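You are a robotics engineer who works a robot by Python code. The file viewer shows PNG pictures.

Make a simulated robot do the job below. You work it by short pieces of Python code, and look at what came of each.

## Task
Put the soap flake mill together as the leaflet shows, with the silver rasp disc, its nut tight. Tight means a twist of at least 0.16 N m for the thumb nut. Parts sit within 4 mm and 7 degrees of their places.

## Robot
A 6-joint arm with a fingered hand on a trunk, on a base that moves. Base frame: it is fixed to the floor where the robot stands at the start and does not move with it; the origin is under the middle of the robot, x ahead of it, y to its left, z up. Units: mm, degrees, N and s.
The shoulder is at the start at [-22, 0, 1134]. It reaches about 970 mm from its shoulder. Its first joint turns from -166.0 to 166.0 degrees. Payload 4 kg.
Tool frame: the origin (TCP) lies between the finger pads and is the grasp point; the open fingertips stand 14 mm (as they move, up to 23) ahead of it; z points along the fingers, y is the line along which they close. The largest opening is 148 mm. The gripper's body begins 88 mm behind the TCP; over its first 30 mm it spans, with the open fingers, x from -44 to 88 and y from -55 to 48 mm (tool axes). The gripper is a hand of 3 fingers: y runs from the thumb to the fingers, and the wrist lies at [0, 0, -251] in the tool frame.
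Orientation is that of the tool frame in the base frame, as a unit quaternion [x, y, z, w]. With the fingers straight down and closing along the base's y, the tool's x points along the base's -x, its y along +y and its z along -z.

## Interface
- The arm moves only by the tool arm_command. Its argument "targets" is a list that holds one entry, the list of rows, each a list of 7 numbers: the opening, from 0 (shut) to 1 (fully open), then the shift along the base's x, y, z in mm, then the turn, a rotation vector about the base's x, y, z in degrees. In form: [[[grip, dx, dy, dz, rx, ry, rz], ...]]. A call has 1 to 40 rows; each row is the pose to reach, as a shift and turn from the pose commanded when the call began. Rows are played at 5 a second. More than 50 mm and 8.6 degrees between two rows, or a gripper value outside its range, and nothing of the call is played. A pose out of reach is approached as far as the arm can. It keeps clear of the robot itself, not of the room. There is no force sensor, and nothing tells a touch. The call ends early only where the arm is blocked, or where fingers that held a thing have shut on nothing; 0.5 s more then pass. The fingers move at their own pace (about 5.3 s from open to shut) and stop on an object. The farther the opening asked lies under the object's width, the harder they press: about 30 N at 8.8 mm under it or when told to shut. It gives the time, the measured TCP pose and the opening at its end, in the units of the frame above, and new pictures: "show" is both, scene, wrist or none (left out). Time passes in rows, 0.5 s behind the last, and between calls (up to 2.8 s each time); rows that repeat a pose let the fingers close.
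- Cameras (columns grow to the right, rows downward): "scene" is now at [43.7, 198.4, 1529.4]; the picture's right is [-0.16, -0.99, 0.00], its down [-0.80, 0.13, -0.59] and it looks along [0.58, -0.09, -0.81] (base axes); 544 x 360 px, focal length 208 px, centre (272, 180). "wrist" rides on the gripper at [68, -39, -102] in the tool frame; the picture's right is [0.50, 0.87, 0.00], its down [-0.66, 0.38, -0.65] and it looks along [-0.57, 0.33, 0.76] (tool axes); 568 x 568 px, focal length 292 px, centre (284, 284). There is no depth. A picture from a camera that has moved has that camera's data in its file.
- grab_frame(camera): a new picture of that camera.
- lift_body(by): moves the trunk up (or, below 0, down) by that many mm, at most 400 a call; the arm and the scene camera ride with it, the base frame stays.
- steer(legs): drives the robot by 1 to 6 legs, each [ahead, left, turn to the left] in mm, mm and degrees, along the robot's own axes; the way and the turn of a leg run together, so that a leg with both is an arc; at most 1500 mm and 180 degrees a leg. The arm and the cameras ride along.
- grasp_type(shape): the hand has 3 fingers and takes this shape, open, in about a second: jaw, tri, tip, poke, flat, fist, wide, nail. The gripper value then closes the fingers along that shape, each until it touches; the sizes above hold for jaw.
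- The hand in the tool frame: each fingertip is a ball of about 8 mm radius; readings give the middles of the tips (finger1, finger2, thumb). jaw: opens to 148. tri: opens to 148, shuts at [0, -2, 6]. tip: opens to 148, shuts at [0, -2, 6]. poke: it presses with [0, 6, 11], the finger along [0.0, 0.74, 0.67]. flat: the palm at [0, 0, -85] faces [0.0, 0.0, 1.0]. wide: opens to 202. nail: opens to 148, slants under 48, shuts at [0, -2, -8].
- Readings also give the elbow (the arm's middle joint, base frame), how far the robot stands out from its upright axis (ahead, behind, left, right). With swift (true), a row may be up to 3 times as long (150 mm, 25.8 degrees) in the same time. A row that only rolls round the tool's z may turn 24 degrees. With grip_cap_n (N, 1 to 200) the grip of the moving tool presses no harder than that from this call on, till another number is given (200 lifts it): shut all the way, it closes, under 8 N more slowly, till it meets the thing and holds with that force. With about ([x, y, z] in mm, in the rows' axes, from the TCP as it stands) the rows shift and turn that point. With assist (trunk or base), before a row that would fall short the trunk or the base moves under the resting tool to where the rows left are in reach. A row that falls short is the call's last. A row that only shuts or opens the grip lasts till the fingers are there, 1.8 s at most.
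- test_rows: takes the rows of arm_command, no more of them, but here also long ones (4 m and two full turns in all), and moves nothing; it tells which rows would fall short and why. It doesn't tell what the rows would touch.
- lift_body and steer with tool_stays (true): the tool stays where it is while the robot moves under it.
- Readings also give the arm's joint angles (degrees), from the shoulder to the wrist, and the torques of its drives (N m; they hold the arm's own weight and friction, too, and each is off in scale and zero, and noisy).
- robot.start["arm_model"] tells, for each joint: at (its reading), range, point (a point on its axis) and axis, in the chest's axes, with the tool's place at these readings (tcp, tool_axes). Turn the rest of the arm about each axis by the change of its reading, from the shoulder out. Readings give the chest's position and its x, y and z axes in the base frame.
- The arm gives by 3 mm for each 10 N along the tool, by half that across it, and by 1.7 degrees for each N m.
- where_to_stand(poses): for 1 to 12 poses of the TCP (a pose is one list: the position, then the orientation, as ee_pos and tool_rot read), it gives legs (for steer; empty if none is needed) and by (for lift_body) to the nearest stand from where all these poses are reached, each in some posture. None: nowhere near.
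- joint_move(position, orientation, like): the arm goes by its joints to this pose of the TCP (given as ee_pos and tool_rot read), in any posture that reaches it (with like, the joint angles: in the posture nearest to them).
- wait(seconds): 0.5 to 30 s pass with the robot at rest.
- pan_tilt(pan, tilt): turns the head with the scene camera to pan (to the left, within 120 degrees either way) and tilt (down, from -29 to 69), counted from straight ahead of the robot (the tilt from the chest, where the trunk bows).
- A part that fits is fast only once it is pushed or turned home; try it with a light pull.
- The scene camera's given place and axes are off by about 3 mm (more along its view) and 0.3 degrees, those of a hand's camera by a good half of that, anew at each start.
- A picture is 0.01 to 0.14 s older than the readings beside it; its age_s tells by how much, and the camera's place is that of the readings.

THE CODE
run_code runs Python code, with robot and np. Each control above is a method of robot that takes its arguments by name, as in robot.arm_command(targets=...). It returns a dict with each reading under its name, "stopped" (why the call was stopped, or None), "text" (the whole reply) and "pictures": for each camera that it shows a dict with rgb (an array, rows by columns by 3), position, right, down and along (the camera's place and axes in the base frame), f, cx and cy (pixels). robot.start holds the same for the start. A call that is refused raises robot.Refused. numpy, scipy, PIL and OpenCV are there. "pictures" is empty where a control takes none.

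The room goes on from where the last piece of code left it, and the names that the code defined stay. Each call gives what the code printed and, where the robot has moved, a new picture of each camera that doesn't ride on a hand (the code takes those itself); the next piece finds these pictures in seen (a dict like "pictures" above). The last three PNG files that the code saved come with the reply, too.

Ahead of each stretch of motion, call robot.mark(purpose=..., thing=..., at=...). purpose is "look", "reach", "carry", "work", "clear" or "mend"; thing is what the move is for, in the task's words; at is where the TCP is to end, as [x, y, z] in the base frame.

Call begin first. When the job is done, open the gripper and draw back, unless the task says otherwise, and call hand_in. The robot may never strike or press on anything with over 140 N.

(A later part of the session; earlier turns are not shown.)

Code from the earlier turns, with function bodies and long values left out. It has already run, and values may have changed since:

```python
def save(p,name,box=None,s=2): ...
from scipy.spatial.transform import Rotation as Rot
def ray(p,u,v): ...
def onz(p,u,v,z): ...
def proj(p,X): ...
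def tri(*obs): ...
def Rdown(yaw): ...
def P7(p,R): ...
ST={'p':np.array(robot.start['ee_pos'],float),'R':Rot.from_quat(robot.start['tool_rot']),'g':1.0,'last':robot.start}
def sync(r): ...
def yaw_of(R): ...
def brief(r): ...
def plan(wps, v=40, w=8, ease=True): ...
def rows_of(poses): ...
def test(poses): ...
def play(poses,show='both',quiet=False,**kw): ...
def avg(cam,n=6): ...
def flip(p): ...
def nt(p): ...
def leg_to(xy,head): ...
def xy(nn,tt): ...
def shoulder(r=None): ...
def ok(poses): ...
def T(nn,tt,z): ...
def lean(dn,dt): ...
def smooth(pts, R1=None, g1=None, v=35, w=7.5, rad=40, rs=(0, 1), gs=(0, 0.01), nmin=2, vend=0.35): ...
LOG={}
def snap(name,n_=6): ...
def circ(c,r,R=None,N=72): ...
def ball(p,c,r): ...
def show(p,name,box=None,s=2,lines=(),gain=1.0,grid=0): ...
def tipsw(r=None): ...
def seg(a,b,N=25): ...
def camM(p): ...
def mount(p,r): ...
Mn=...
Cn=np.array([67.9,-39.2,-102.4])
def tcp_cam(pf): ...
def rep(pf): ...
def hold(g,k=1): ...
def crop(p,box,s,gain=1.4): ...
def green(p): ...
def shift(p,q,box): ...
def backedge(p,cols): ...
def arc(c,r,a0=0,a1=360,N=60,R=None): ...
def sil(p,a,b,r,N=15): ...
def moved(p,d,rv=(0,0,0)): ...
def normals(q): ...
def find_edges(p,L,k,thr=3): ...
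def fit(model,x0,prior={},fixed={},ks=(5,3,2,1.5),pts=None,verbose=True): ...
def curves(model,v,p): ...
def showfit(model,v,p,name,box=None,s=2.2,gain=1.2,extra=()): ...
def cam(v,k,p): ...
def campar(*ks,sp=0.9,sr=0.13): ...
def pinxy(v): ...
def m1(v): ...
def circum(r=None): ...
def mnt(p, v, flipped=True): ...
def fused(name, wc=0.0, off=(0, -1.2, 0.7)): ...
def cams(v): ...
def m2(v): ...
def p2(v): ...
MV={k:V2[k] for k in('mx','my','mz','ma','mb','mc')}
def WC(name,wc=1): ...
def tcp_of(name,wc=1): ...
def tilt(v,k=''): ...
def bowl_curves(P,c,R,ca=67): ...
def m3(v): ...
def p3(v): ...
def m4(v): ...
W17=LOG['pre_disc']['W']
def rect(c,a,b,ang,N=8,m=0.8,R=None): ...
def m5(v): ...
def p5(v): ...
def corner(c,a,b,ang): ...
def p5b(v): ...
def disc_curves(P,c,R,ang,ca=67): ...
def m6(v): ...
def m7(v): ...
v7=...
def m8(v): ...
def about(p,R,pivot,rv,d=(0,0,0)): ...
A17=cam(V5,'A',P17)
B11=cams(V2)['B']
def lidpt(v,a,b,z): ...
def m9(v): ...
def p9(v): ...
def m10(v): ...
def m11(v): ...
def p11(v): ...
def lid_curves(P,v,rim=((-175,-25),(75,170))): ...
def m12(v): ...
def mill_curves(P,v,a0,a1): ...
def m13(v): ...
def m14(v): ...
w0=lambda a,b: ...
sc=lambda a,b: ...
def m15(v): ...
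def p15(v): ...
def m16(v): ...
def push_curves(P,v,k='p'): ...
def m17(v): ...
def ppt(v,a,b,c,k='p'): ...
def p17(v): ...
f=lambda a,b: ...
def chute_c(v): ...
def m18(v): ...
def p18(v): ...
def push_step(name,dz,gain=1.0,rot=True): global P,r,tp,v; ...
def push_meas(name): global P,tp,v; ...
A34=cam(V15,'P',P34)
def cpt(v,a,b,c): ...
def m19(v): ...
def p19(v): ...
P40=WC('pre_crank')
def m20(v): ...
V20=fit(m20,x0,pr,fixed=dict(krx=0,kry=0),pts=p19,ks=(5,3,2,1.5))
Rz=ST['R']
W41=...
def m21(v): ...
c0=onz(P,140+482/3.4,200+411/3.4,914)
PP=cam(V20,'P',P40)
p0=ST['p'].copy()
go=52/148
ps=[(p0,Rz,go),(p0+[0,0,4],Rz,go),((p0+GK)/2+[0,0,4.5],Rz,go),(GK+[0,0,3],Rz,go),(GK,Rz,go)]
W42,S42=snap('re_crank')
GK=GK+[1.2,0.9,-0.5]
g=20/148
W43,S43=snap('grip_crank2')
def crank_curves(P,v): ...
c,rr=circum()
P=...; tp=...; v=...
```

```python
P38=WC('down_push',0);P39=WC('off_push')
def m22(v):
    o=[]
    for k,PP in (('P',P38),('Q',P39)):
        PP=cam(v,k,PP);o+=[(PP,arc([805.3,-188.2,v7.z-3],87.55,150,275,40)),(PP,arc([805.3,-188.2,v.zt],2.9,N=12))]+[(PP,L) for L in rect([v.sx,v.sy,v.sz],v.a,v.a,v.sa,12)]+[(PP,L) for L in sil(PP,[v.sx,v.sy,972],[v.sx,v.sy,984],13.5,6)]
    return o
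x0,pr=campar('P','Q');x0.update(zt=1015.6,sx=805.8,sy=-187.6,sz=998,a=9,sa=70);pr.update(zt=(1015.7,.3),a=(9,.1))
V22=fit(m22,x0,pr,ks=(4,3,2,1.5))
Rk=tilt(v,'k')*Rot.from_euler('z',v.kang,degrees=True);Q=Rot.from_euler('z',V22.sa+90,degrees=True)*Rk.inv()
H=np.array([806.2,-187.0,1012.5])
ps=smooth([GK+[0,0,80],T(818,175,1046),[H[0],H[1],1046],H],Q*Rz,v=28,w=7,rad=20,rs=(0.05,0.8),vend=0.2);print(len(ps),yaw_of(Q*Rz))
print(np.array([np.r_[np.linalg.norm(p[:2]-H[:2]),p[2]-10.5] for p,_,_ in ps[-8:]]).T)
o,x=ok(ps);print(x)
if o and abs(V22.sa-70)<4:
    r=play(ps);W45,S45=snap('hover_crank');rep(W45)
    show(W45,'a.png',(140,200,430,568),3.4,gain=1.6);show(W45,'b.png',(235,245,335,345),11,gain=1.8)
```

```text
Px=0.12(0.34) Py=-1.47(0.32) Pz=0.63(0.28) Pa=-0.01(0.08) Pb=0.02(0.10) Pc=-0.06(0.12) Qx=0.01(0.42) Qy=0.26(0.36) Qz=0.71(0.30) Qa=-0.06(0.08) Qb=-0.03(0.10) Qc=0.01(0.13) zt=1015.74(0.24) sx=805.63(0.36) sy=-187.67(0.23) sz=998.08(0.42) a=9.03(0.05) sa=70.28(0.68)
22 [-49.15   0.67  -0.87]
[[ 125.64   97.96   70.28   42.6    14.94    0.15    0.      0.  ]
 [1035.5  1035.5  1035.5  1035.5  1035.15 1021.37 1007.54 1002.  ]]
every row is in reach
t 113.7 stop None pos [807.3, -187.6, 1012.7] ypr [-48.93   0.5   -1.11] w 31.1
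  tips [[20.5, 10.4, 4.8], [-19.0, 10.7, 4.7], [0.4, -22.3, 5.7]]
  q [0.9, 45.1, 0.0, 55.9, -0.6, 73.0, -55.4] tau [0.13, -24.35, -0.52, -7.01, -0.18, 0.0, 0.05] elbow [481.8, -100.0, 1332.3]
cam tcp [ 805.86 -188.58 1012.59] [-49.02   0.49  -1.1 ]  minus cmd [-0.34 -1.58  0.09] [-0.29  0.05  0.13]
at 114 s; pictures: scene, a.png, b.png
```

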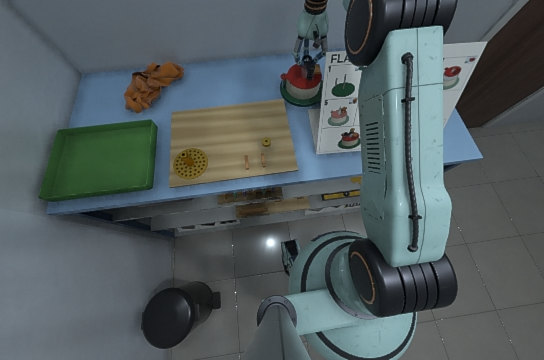

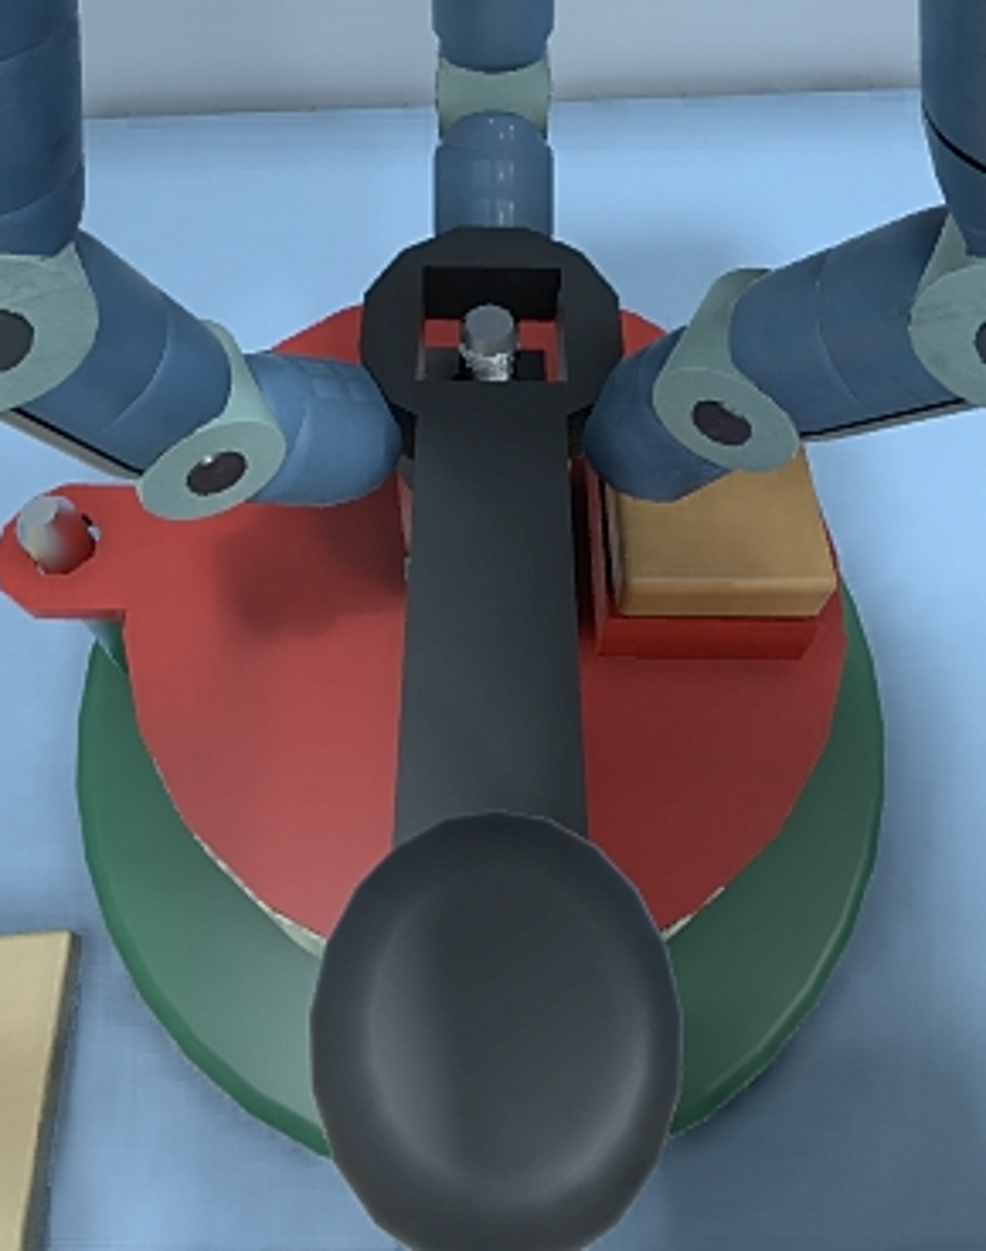

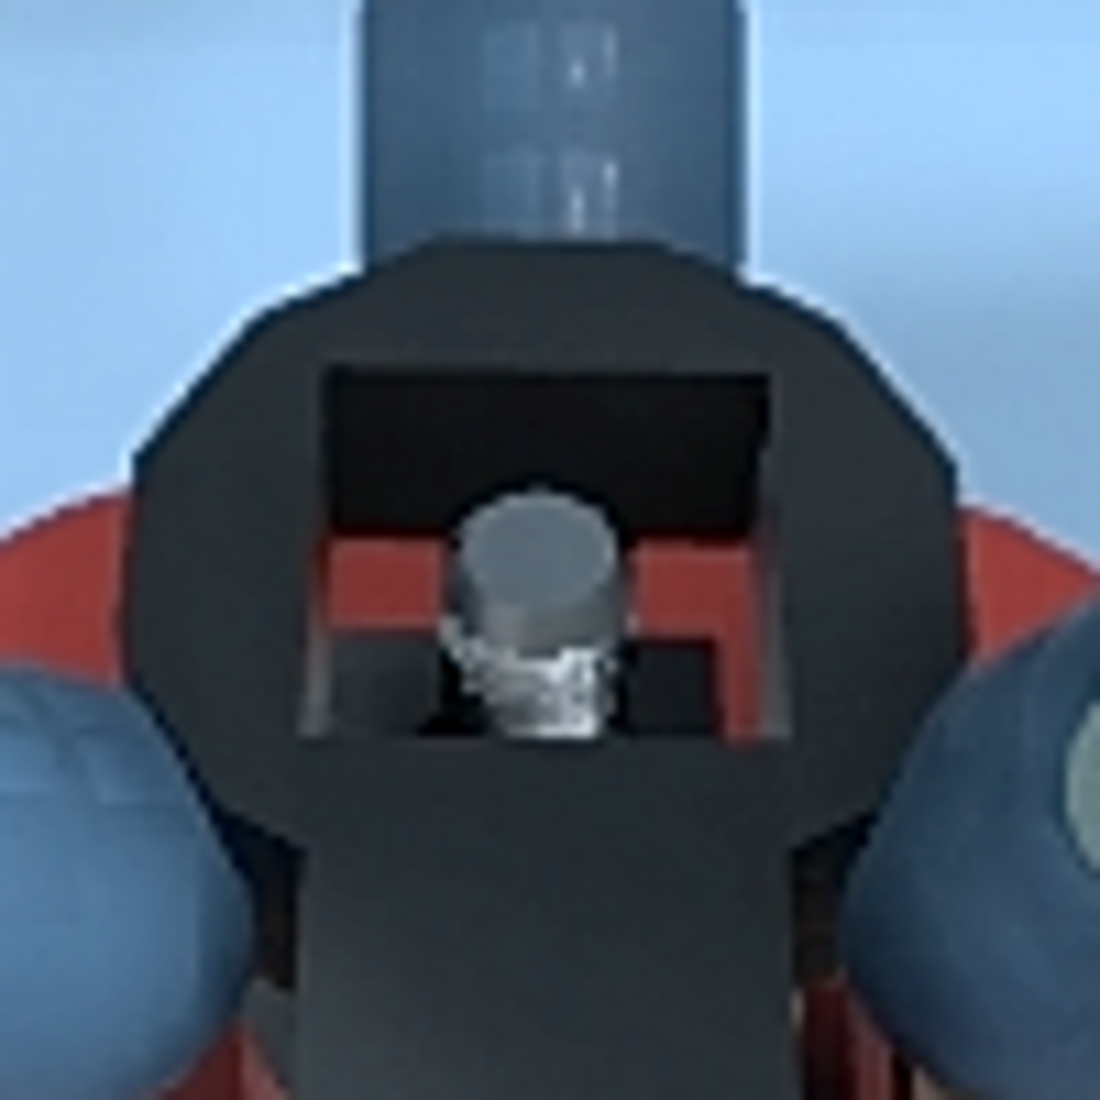

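```python
P=WC('hover_crank');tp=tcp_of('hover_crank')[0];print(tp)
def m23(v):
    sq=lambda a,b:corner([v.sx,v.sy,998.1+v.dz],a,b,v.sa+90)
    return crank_curves(P,v)+[(P,arc([v.x,v.y,v7.z-3+v.dz],87.55,80,135,25)),(P,arc([v.x,v.y,v7.z-3+v.dz],87.55,195,250,25)),(P,arc([v.x,v.y,1015.74+v.dz],2.9,N=12)),
       (P,seg(sq(-9.03,5.5),sq(-9.03,8),4)),(P,seg(sq(-9.03,-5.5),sq(-9.03,-8),4)),(P,seg(sq(-8,9.03),sq(-4,9.03),5)),(P,seg(cpt(v,-9.36,5.5,-12),cpt(v,-9.36,8,-12),4)),(P,seg(cpt(v,-9.36,-5.5,-12),cpt(v,-9.36,-8,-12),4))]
v=fit(m23,dict(kx=tp[0],ky=tp[1],kz=tp[2]+1.5,krx=0,kry=0,kang=160.3,x=805.6,y=-187.6,dz=0,sx=806,sy=-187,sa=70.3),prior=dict(dz=(0,.7),sa=(70.3,.6)),ks=(6,4,3,2,1.5))
print('crank bottom',cpt(v,0,0,-12),'square',v.sx,v.sy,998.1+v.dz,'by spindle',v.x+.33,v.y+.53)
showfit(m23,v,W45,'b.png',(235,245,335,345),9,gain=1.8)
```

```text
[ 806.45 -188.13 1012.83]
kx=806.70(0.08) ky=-188.14(0.08) kz=1014.11(0.12) krx=-0.14(0.19) kry=-0.15(0.12) kang=160.83(0.12) x=805.78(0.09) y=-187.26(0.07) dz=-0.29(0.18) sx=805.74(0.21) sy=-186.70(0.19) sa=70.17(0.55)
crank bottom [ 806.73 -188.17 1002.11] square 805.7378972305186 -186.702161714139 997.8144511445807 by spindle 806.1084239663613 -186.72528543466694
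at 114 s; pictures: b.png
```

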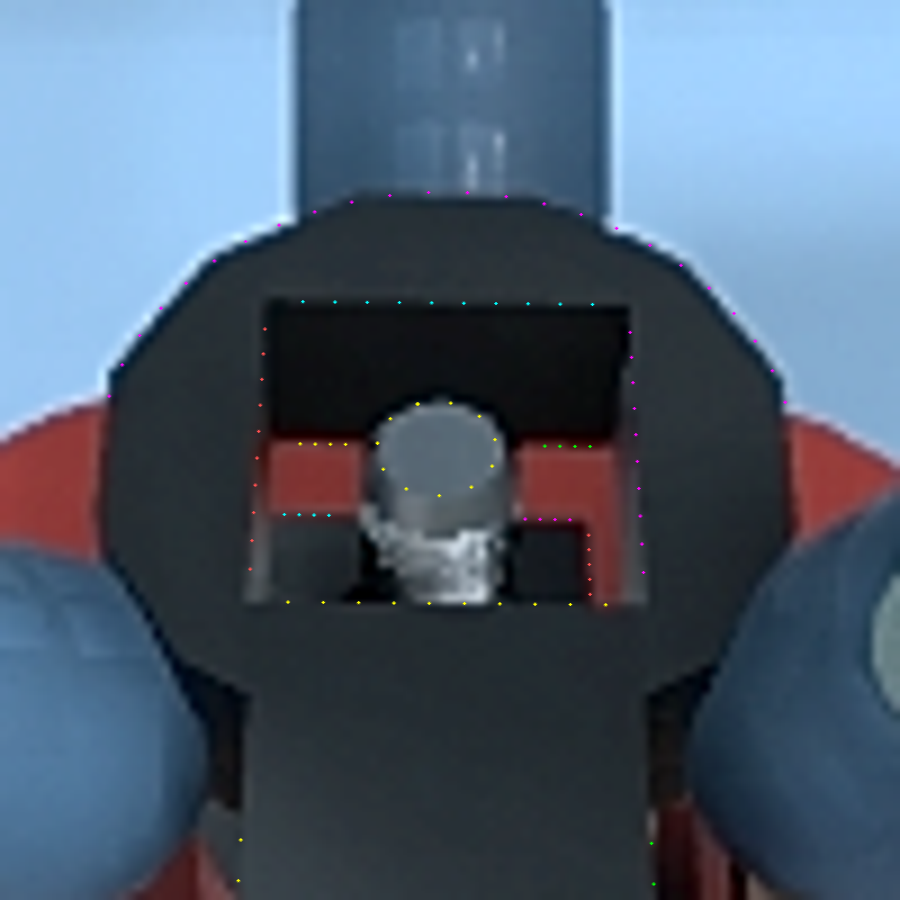

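```python
def crank_meas(name):
    global v,tp,P
    snap(name);P=WC(name,0);tp=tcp_of(name,0)[0]
    v=fit(m23,dict(kx=tp[0]+.2,ky=tp[1],kz=tp[2]+1.3,krx=0,kry=0,kang=160.3,x=805.6,y=-187.6,dz=0,sx=805.7,sy=-187,sa=70.3),prior=dict(dz=(0,.7),sa=(70.3,.6),sx=(805.7,2),sy=(-187,2)),ks=(4,3,2,1.5))
    b=cpt(v,0,0,-12);print('err sq',np.array([v.sx,v.sy,998.1+v.dz])-b,'by spindle',np.array([v.x+.15,v.y+.55])-b[:2],'tcp-cmd',tp-ST['p'])
    showfit(m23,v,LOG[name]['W'],'b.png',(235,225,335,345),8,gain=1.8)
p1=ST['p']+[-0.6,0.8,0];R1=Rot.from_euler('z',-0.55,degrees=True)*ST['R']
r=play([(p1+[0,0,-k],R1,g) for k in (1.2,2.4,3.2)]);crank_meas('crank2')
```

```text
t 114.6 stop None pos [807.0, -185.7, 1007.7] ypr [-49.55   0.54  -1.01] w 31.1
  tips [[20.5, 10.4, 4.8], [-19.0, 10.7, 4.7], [0.4, -22.3, 5.7]]
  q [0.8, 45.1, 0.0, 56.4, -0.6, 72.4, -54.7] tau [0.64, -23.79, -0.27, -7.43, -0.1, -0.09, -0.02] elbow [481.8, -100.0, 1332.3]
kx=806.29(0.09) ky=-186.82(0.08) kz=1009.58(0.12) krx=-0.24(0.20) kry=-0.15(0.12) kang=160.34(0.12) x=805.51(0.10) y=-187.78(0.07) dz=-1.58(0.18) sx=807.39(0.23) sy=-187.61(0.19) sa=70.15(0.56)
err sq [ 1.07 -0.74 -1.06] by spindle [-0.66 -0.36] tcp-cmd [ 0.48 -0.63 -1.08]
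at 115 s; pictures: scene, b.png
```

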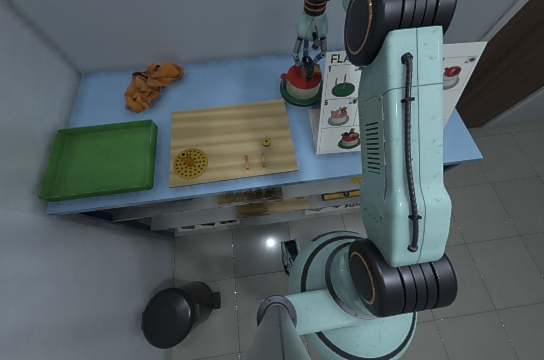

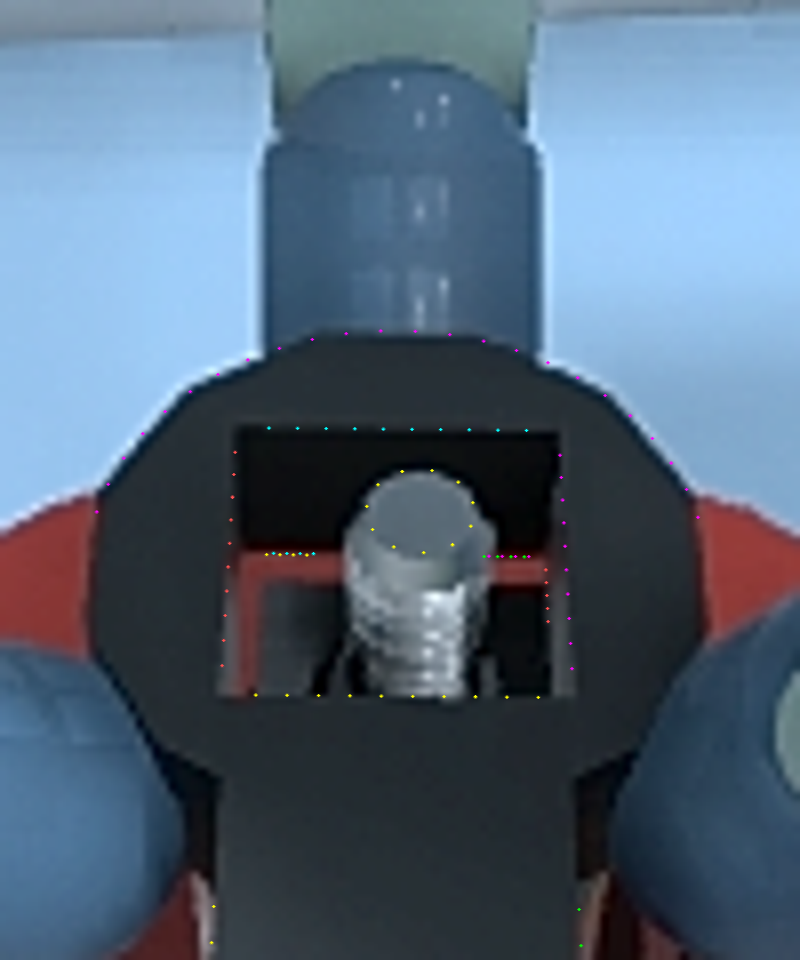

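```python
p1=ST['p']+[-0.95,-0.75,0]
r=play([(p1+[0,0,-k],R1,g) for k in (0,0.3,1.5,3.2)]);crank_meas('crank3')
```

```text
t 115.6 stop None pos [804.0, -187.1, 1007.3] ypr [-49.55   0.39  -1.06] w 31.2
  tips [[20.5, 10.4, 4.8], [-19.0, 10.7, 4.7], [0.4, -22.3, 5.7]]
  q [0.9, 44.8, 0.0, 57.4, -0.5, 71.7, -54.9] tau [0.56, -23.02, -0.33, -6.19, -0.19, 0.1, 0.0] elbow [480.6, -101.0, 1334.2]
kx=804.66(0.09) ky=-187.77(0.08) kz=1008.35(0.13) krx=-0.11(0.20) kry=-0.23(0.12) kang=160.28(0.12) x=805.75(0.10) y=-187.47(0.07) dz=-0.61(0.17) sx=805.18(0.21) sy=-186.90(0.17) sa=70.24(0.56)
err sq [0.47 0.89 1.14] by spindle [1.19 0.87] tcp-cmd [-0.3  -0.81  0.87]
at 116 s; pictures: scene, b.png
```

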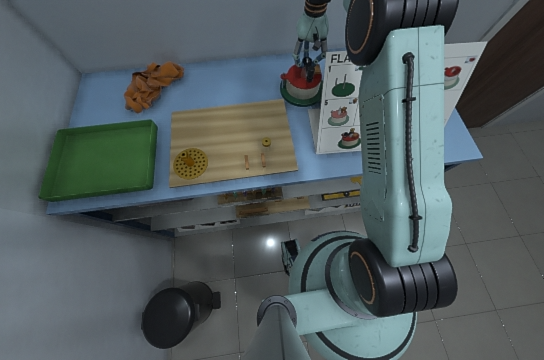

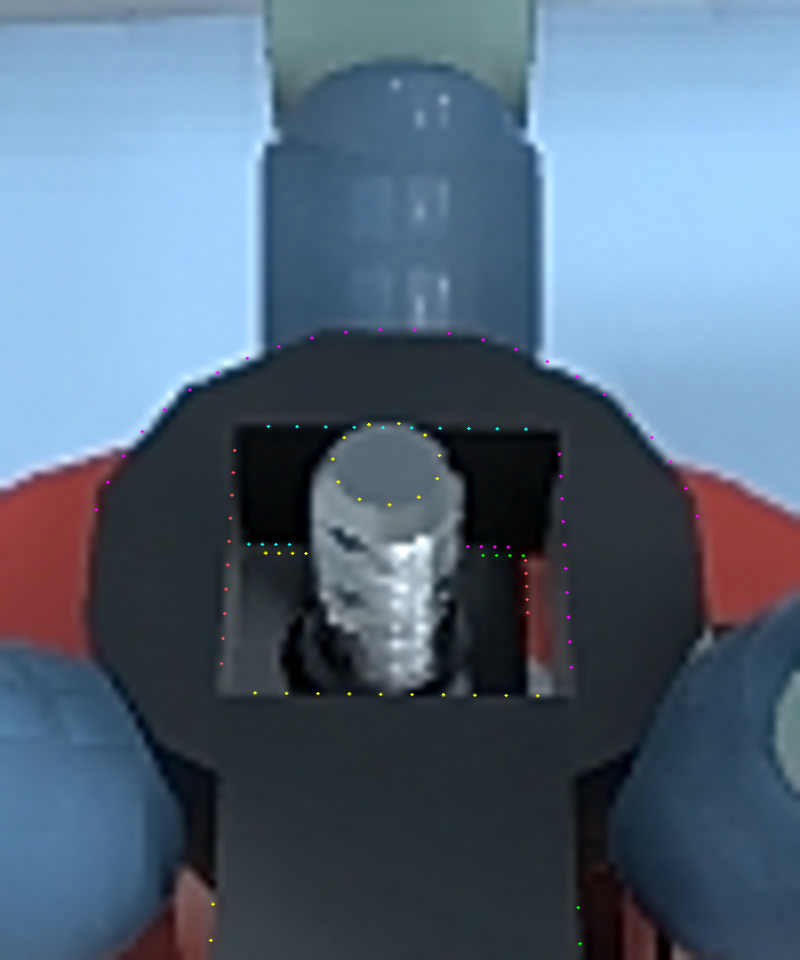

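```python
p1=ST['p'].copy()
r=play([(p1+np.array([0.95,0.7,-0.8])*k,R1,g) for k in (0.3,0.55,0.8,1)]);crank_meas('crank4')
```

```text
t 116.8 stop None pos [806.5, -185.2, 1005.7] ypr [-49.55   0.39  -1.06] w 31.2
  tips [[20.5, 10.4, 4.8], [-19.0, 10.7, 4.7], [0.4, -22.3, 5.7]]
  q [0.8, 45.0, 0.0, 57.3, -0.6, 71.6, -54.8] tau [1.01, -23.64, -0.46, -7.12, -0.07, 0.06, -0.09] elbow [480.3, -101.1, 1333.3]
kx=805.83(0.09) ky=-186.15(0.08) kz=1006.85(0.12) krx=-0.25(0.20) kry=-0.18(0.12) kang=160.31(0.12) x=806.19(0.09) y=-186.93(0.07) dz=0.22(0.17) sx=806.04(0.22) sy=-186.15(0.18) sa=70.15(0.56)
err sq [0.17 0.05 3.47] by spindle [ 0.47 -0.18] tcp-cmd [-0.07  0.12  0.27]
at 117 s; pictures: scene, b.png
```

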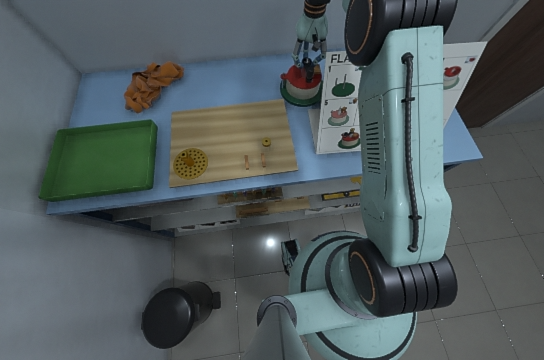

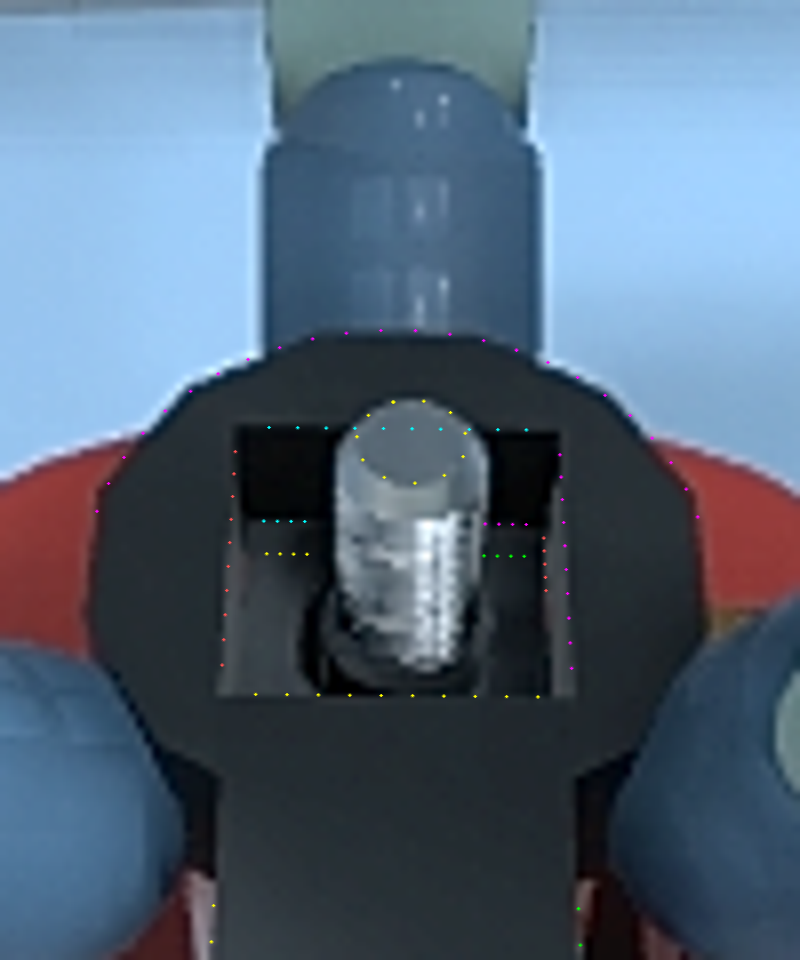

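```python
p1=ST['p'].copy()
r=play([(p1+[0,-0.2,-k],R1,g) for k in (2,5,8,10)]);snap('crank5');W46=LOG['crank5']['W'];rep(W46)
show(W46,'a.png',(215,215,365,365),7,gain=1.8)
# nut, from earlier pictures
def m24(v):
    o=[]
    for PP,a0,a1 in ((A17,160,330),(B11,250,380),(cam(V20,'P',P40),30,130),(A34,-20,60)):
        o+=[(PP,arc([v.x,v.y,v.z],v.R,a0,a1,24)),(PP,arc([v.x,v.y,v.z],v.h,N=16))]
    return o+[(A17,arc([v.x,v.y,v.z1],v.R,-10,25,8)),(A17,arc([v.x,v.y,v.z1],v.R,85,125,8)),(A34,arc([v.x,v.y,v.z1],v.R,70,170,20)),(B11,arc([v.x,v.y,v.z1],v.R,-40,70,20))]
V24=fit(m24,dict(x=623.8,y=36.5,z=910.6,R=17,h=4,z1=896),ks=(4,3,2,1.5))
showfit(m24,V24,W17,'b.png',(320,160,370,205),16,gain=1.3)
```

```text
t 117.9 stop None pos [804.6, -187.2, 996.4] ypr [-49.55   0.39  -1.06] w 31.2
  tips [[20.5, 10.4, 4.8], [-19.0, 10.7, 4.7], [0.4, -22.3, 5.7]]
  q [0.9, 45.6, 0.0, 57.8, -0.6, 70.6, -54.8] tau [0.65, -22.7, -0.38, -6.58, -0.08, -0.05, 0.02] elbow [484.5, -101.4, 1335.9]
cam tcp [ 804.84 -187.71  996.05] [-49.57   0.42  -1.13]  minus cmd [-0.76 -1.26  0.75] [-0.36  0.03  0.13]
x=624.68(0.07) y=37.58(0.08) z=911.10(0.13) R=15.56(0.08) h=4.27(0.06) z1=893.17(0.24)
at 118 s; pictures: scene, a.png, b.png
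```

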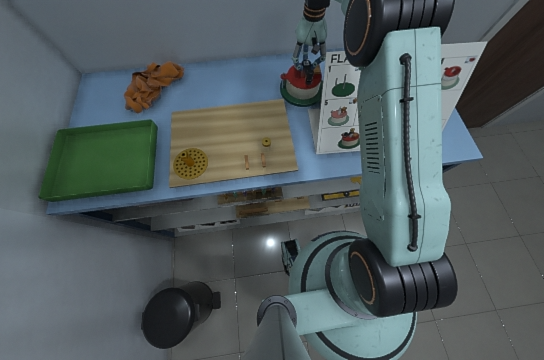

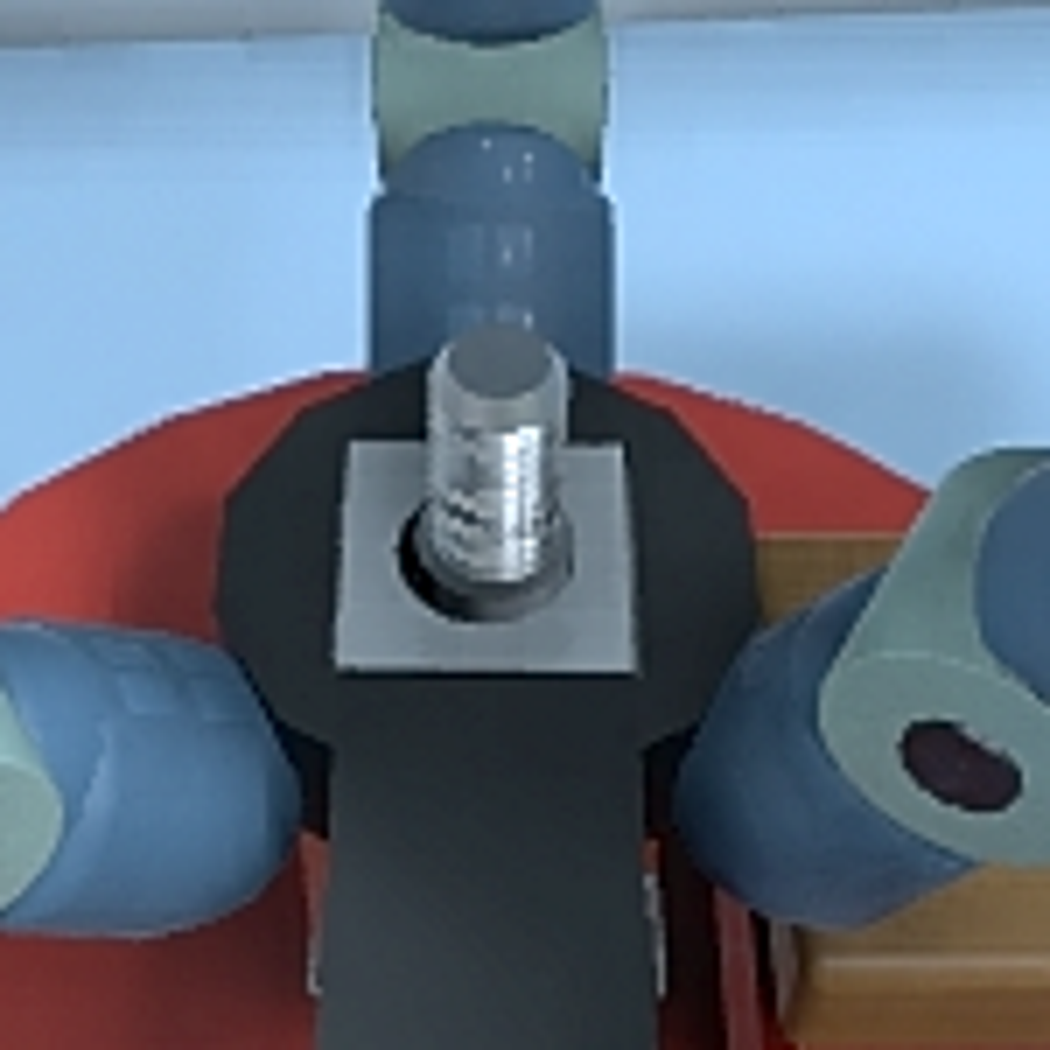

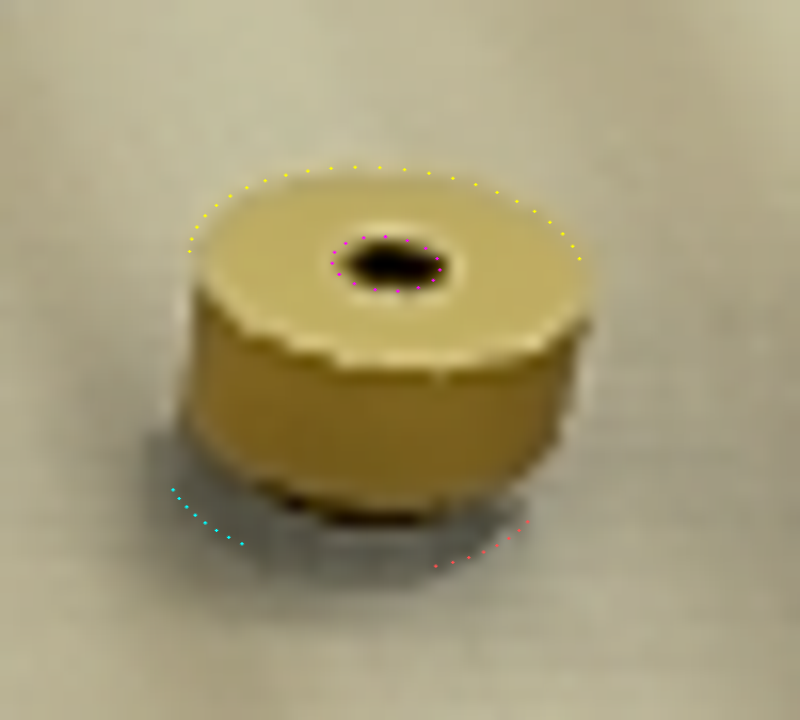

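```python
p0=ST['p'].copy();Rz=Rdown(-49.5)
robot.mark(purpose='clear',thing='crank',at=[p0[0],p0[1],1035])
r=play([(p0,R1,46/148)]+[(p0+[0,0,k],Rz if k>10 else R1,48/148) for k in (8,22,40)],quiet=True);W47,S47=snap('off_crank')
GN=np.array([624.3,37.8,0])
ps=smooth([p0+[0,0,58],T(818,170,1047),GN+[0,0,1000],GN+[0,0,948]],Rdown(45.6),48/148,v=32,w=8.3,rad=32,rs=(0.15,0.95),vend=0.25);print(len(ps))
# clearance of the hand camera from the leaflet's left edge
edge=seg(T(530,27,890),T(688,21,1141),40)
def camclear(ps): return min(np.linalg.norm(edge-(p+R.apply(c)),axis=1).min() for p,R,_ in ps for c in ([88,-51,-105],[85,-49,-135]))
print('camera clearance',camclear(ps))
o,x=ok(ps);print(x)
if o and camclear(ps)>25:
    robot.mark(purpose='reach',thing='thumb nut',at=[GN[0],GN[1],910])
    r=play(ps);W48,S48=snap('pre_nut');rep(W48)
    show(W47,'a.png',(120,220,450,568),2.8,gain=1.5);show(W48,'b.png',(200,260,370,420),7,gain=1.1)
# finger knuckles in the tool frame
Pt=dict(position=Cn+[MV['mx'],MV['my'],MV['mz']],right=-Mn[:,0],down=-Mn[:,1],along=Mn[:,2],f=291.8,cx=284,cy=284)
e1=np.array([np.cos(np.radians(30)),0.5,0]);n1=np.array([0.5,-np.cos(np.radians(30)),0])
for uv,off in (((232,671),10),((311,660),10),((143,685),10),((386,767),9),((331,778),9)):
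    o_,d=ray(Pt,uv[0]/2.2,uv[1]/2.2);X=o_+d*(off-o_@n1)/(d@n1);print(round(X@e1,1),round(X[2],1))
```

```text
18
camera clearance 38.93004613838417
every row is in reach
t 123.8 stop None pos [623.5, 36.5, 947.4] ypr [45.54 -0.02 -0.26] w 48.9
  tips [[27.0, 16.3, 5.6], [-27.5, 16.9, 4.9], [0.3, -31.8, 6.3]]
  q [-21.5, 21.6, 0.0, 113.7, -4.5, 38.0, -124.2] tau [-0.45, -16.77, -0.61, -4.71, -0.18, -0.17, 0.01] elbow [384.5, -5.4, 1449.8]
cam tcp [623.56  35.87 947.13] [45.48 -0.03 -0.29]  minus cmd [-0.74 -1.93 -0.87] [-0.18 -0.23 -0.12]
57.8 -43.6
50.1 -40.6
65.5 -46.3
48.9 -11.3
56.3 -14.7
at 124 s; pictures: scene, a.png, b.png
```

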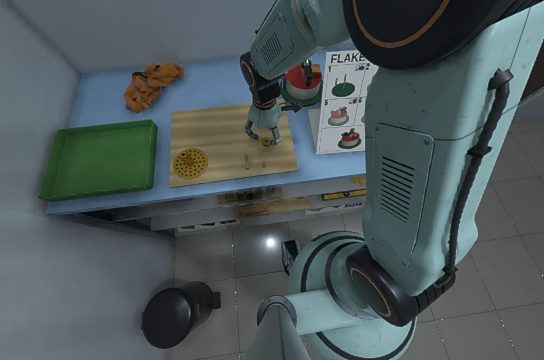

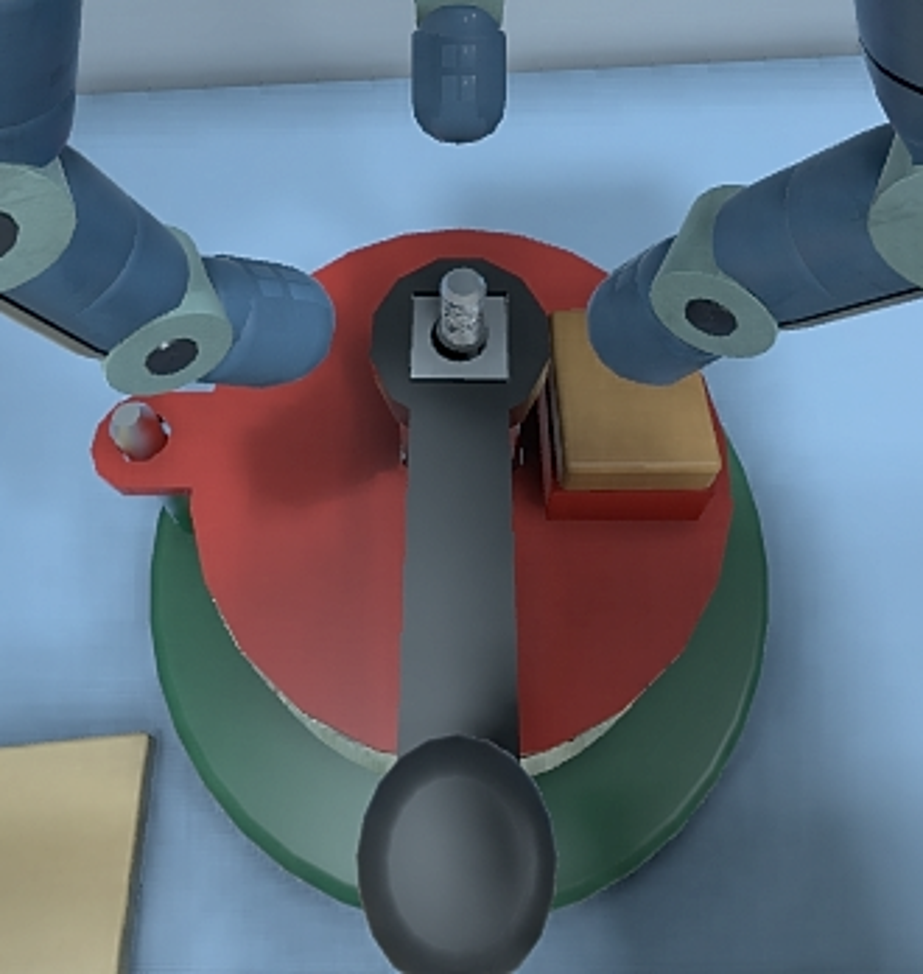

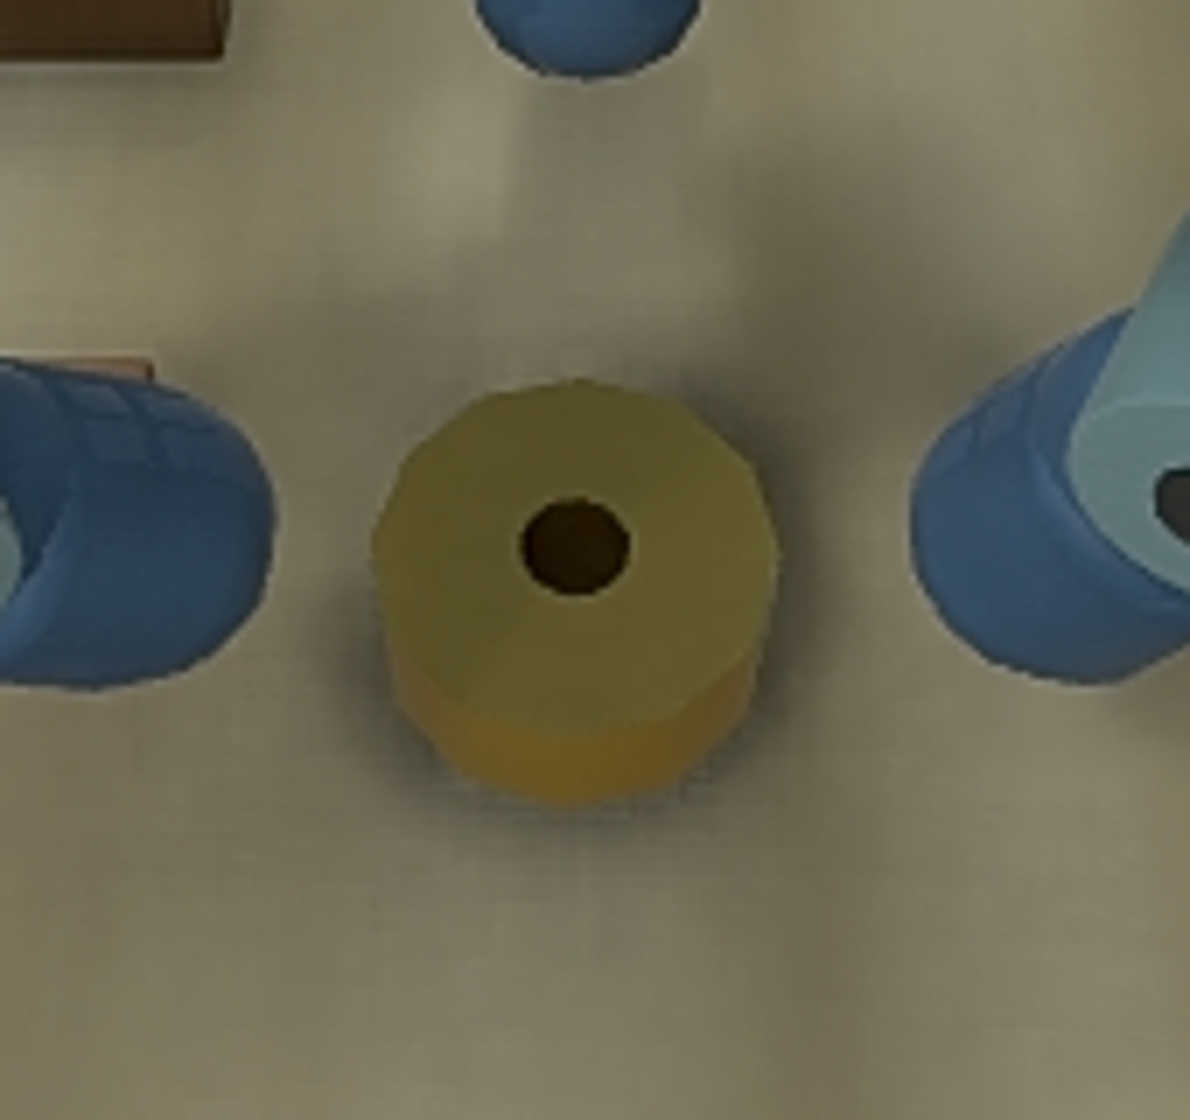

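```python
P=WC('pre_nut');tp=tcp_of('pre_nut')[0];print(tp)
def npt(v,r_,a,z): return np.array([v.nx,v.ny,v.nz])+(tilt(v,'n')*Rot.from_euler('z',v.nang+a,degrees=True)).apply([r_,0,z])
def nut_curves(P,v,top=range(12),bot=()):
    def e(k,z):
        a,b=npt(v,v.R,30*k,z),npt(v,v.R,30*k+30,z);return seg(a+(b-a)*.2,a+(b-a)*.8,4)
    return [(P,e(k,0)) for k in top]+[(P,e(k,-v.kh)) for k in bot]+[(P,arc(npt(v,0,0,0),v.h,N=24,R=tilt(v,'n')))]
def m25(v): return nut_curves(P,v,bot=(-2,-1,0,1))
V25=fit(m25,dict(nx=624,ny=37,R=16,h=4.25,kh=12.5,nang=255.6),fixed=dict(nrx=0,nry=0,nz=911.1),pts=lambda v:[(P,npt(v,0,0,0),(200+575/7,260+547/7),.3)],ks=(0.3,3,2,1.5))
showfit(m25,V25,W48,'b.png',(240,300,330,385),9,gain=1.6)
GN=ST['p']+np.array([V25.nx,V25.ny,911.1-V25.kh/2+5.2])-tp+[0,-0.6,0];Rz=Rdown(60.6);print(GN)
g=18/148
ps=smooth([GN],Rz,44/148,v=13,w=6,rs=(0,0.8))+[(GN,Rz,g)]*2
r=play(ps,grip_cap_n=14);W49,S49=snap('grip_nut');rep(W49);print(circum())
NF=dict(R=V25.R,h=V25.h,kh=V25.kh)
P=WC('grip_nut',0);tp=tcp_of('grip_nut',0)[0];print(tp)
def m26(v): return nut_curves(P,v,top=(-1,0,3,4,5,6,7,8),bot=(-1,0))
v=fit(m26,dict(nx=tp[0],ny=tp[1],nz=911.5,nrx=0,nry=0,nang=255.6),fixed=NF,prior=dict(nrx=(0,2),nry=(0,2)),ks=(6,4,3,1.5))
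showfit(m26,v,W49,'a.png',(215,225,355,355),8,gain=1.5)
```

```text
[623.79  36.32 947.74]
nx=622.67(0.06) ny=37.05(0.07) R=15.99(0.07) h=4.23(0.08) kh=11.89(0.36) nang=253.31(1.66)
[623.18  37.92 910.61]
t 126.2 stop None pos [623.1, 37.8, 910.8] ypr [60.41  0.06 -0.1 ] w 31.5
  tips [[18.8, 11.5, 5.3], [-18.0, 9.8, 3.4], [0.2, -20.0, 3.5]]
  q [-21.5, 25.8, 0.0, 114.6, -5.0, 33.1, -138.6] tau [-0.15, -17.12, -0.6, -4.84, -0.11, -0.09, -0.02] elbow [406.7, -2.2, 1428.9]
cam tcp [622.6   37.95 910.91] [60.46  0.09 -0.14]  minus cmd [-0.58  0.02  0.3 ] [-0.14 -0.08 -0.14]
(array([0.85, 0.86]), np.float64(20.866385478107233))
[622.85  37.87 910.85]
nx=621.68(0.08) ny=38.05(0.35) nz=912.72(0.46) nrx=-0.40(0.58) nry=-0.83(0.77) nang=253.36(1.90)
at 126 s; pictures: scene, b.png, a.png
```

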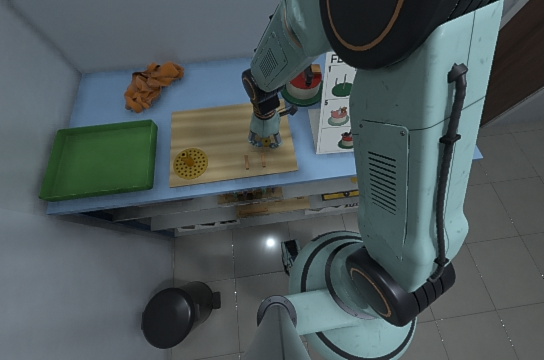

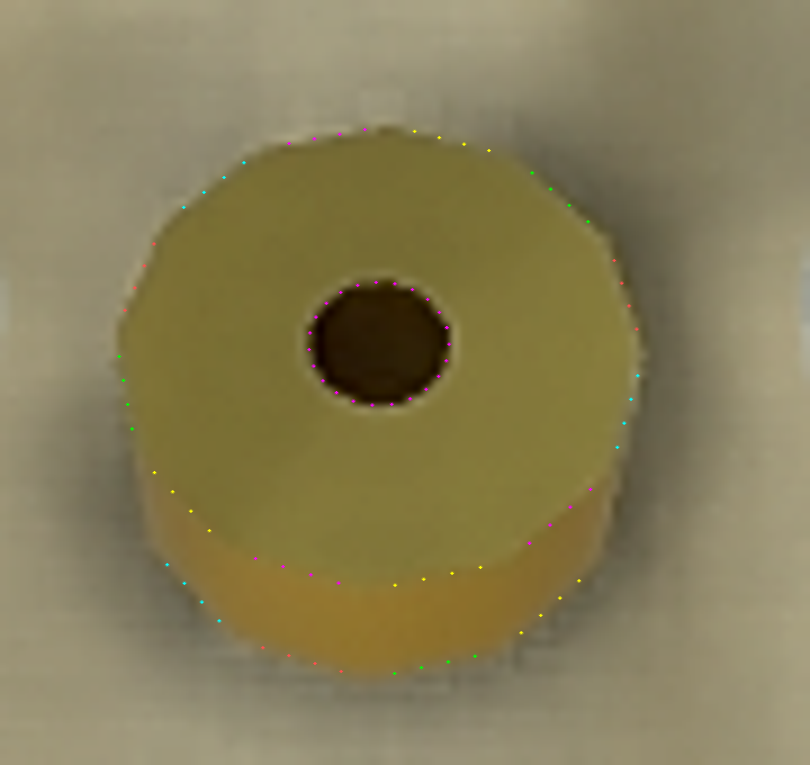

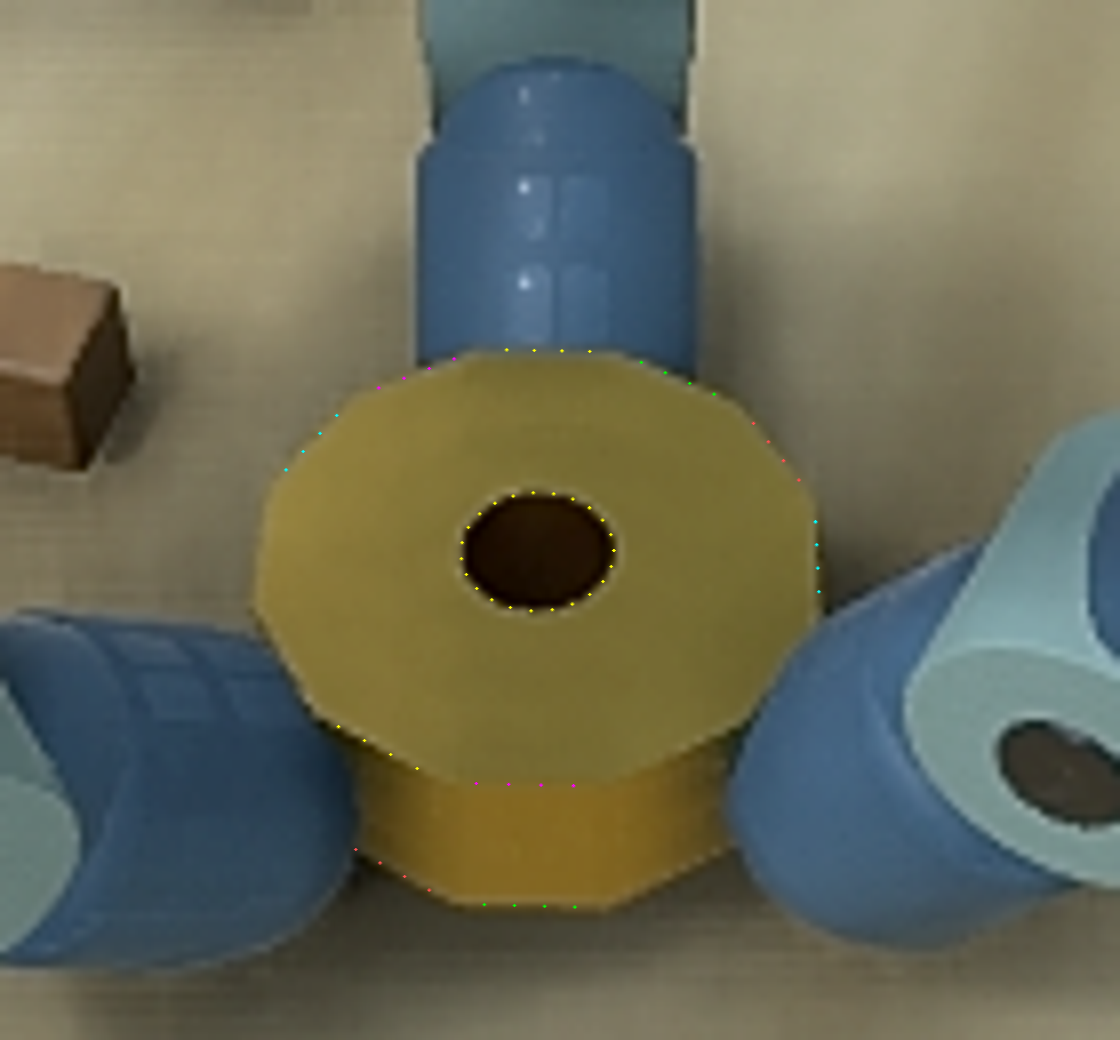

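```python
H=np.array([807.0,-187.4,1036.5])
ps=smooth([GN+[0,0,80],T(822,170,1054),[H[0],H[1],1054],H],None,v=28,rad=25,vend=0.2);print(len(ps),camclear(ps))
print(np.array([np.r_[np.linalg.norm(p[:2]-H[:2]),p[2]-16.3] for p,_,_ in ps[-7:]]).T)
o,x=ok(ps);print(x)
if o:
    robot.mark(purpose='carry',thing='thumb nut, onto the thread',at=[H[0],H[1],1029])
    r=play(ps);W50,S50=snap('hover_nut');rep(W50)
    P=WC('hover_nut');tp=tcp_of('hover_nut')[0];print(tp)
    show(P,'a.png',(110,200,460,568),3.4,[arc([805.5,-187.8,892.4],87.55),arc([805.5,-187.8,1015.7],2.9,N=12)],gain=1.5)
```

```text
20 68.14369109415345
[[ 110.67   83.32   55.97   28.62    6.92    0.      0.  ]
 [1037.7  1037.7  1037.7  1037.7  1035.71 1025.67 1020.2 ]]
every row is in reach
t 130.5 stop None pos [806.7, -187.4, 1037.5] ypr [60.41  0.06 -0.1 ] w 30.3
  tips [[19.1, 10.3, 5.4], [-18.0, 9.4, 5.2], [-0.3, -20.5, 5.4]]
  q [1.2, 43.1, 0.0, 55.6, 0.1, 74.2, -165.3] tau [0.47, -24.45, -0.4, -7.02, -0.16, -0.19, 0.05] elbow [476.0, -98.0, 1342.5]
cam tcp [ 806.78 -188.73 1035.52] [60.48  0.13 -0.03]  minus cmd [-0.22 -1.33 -0.98] [-0.13  0.04 -0.12]
[ 806.83 -188.24 1036.74]
at 131 s; pictures: scene, a.png
```

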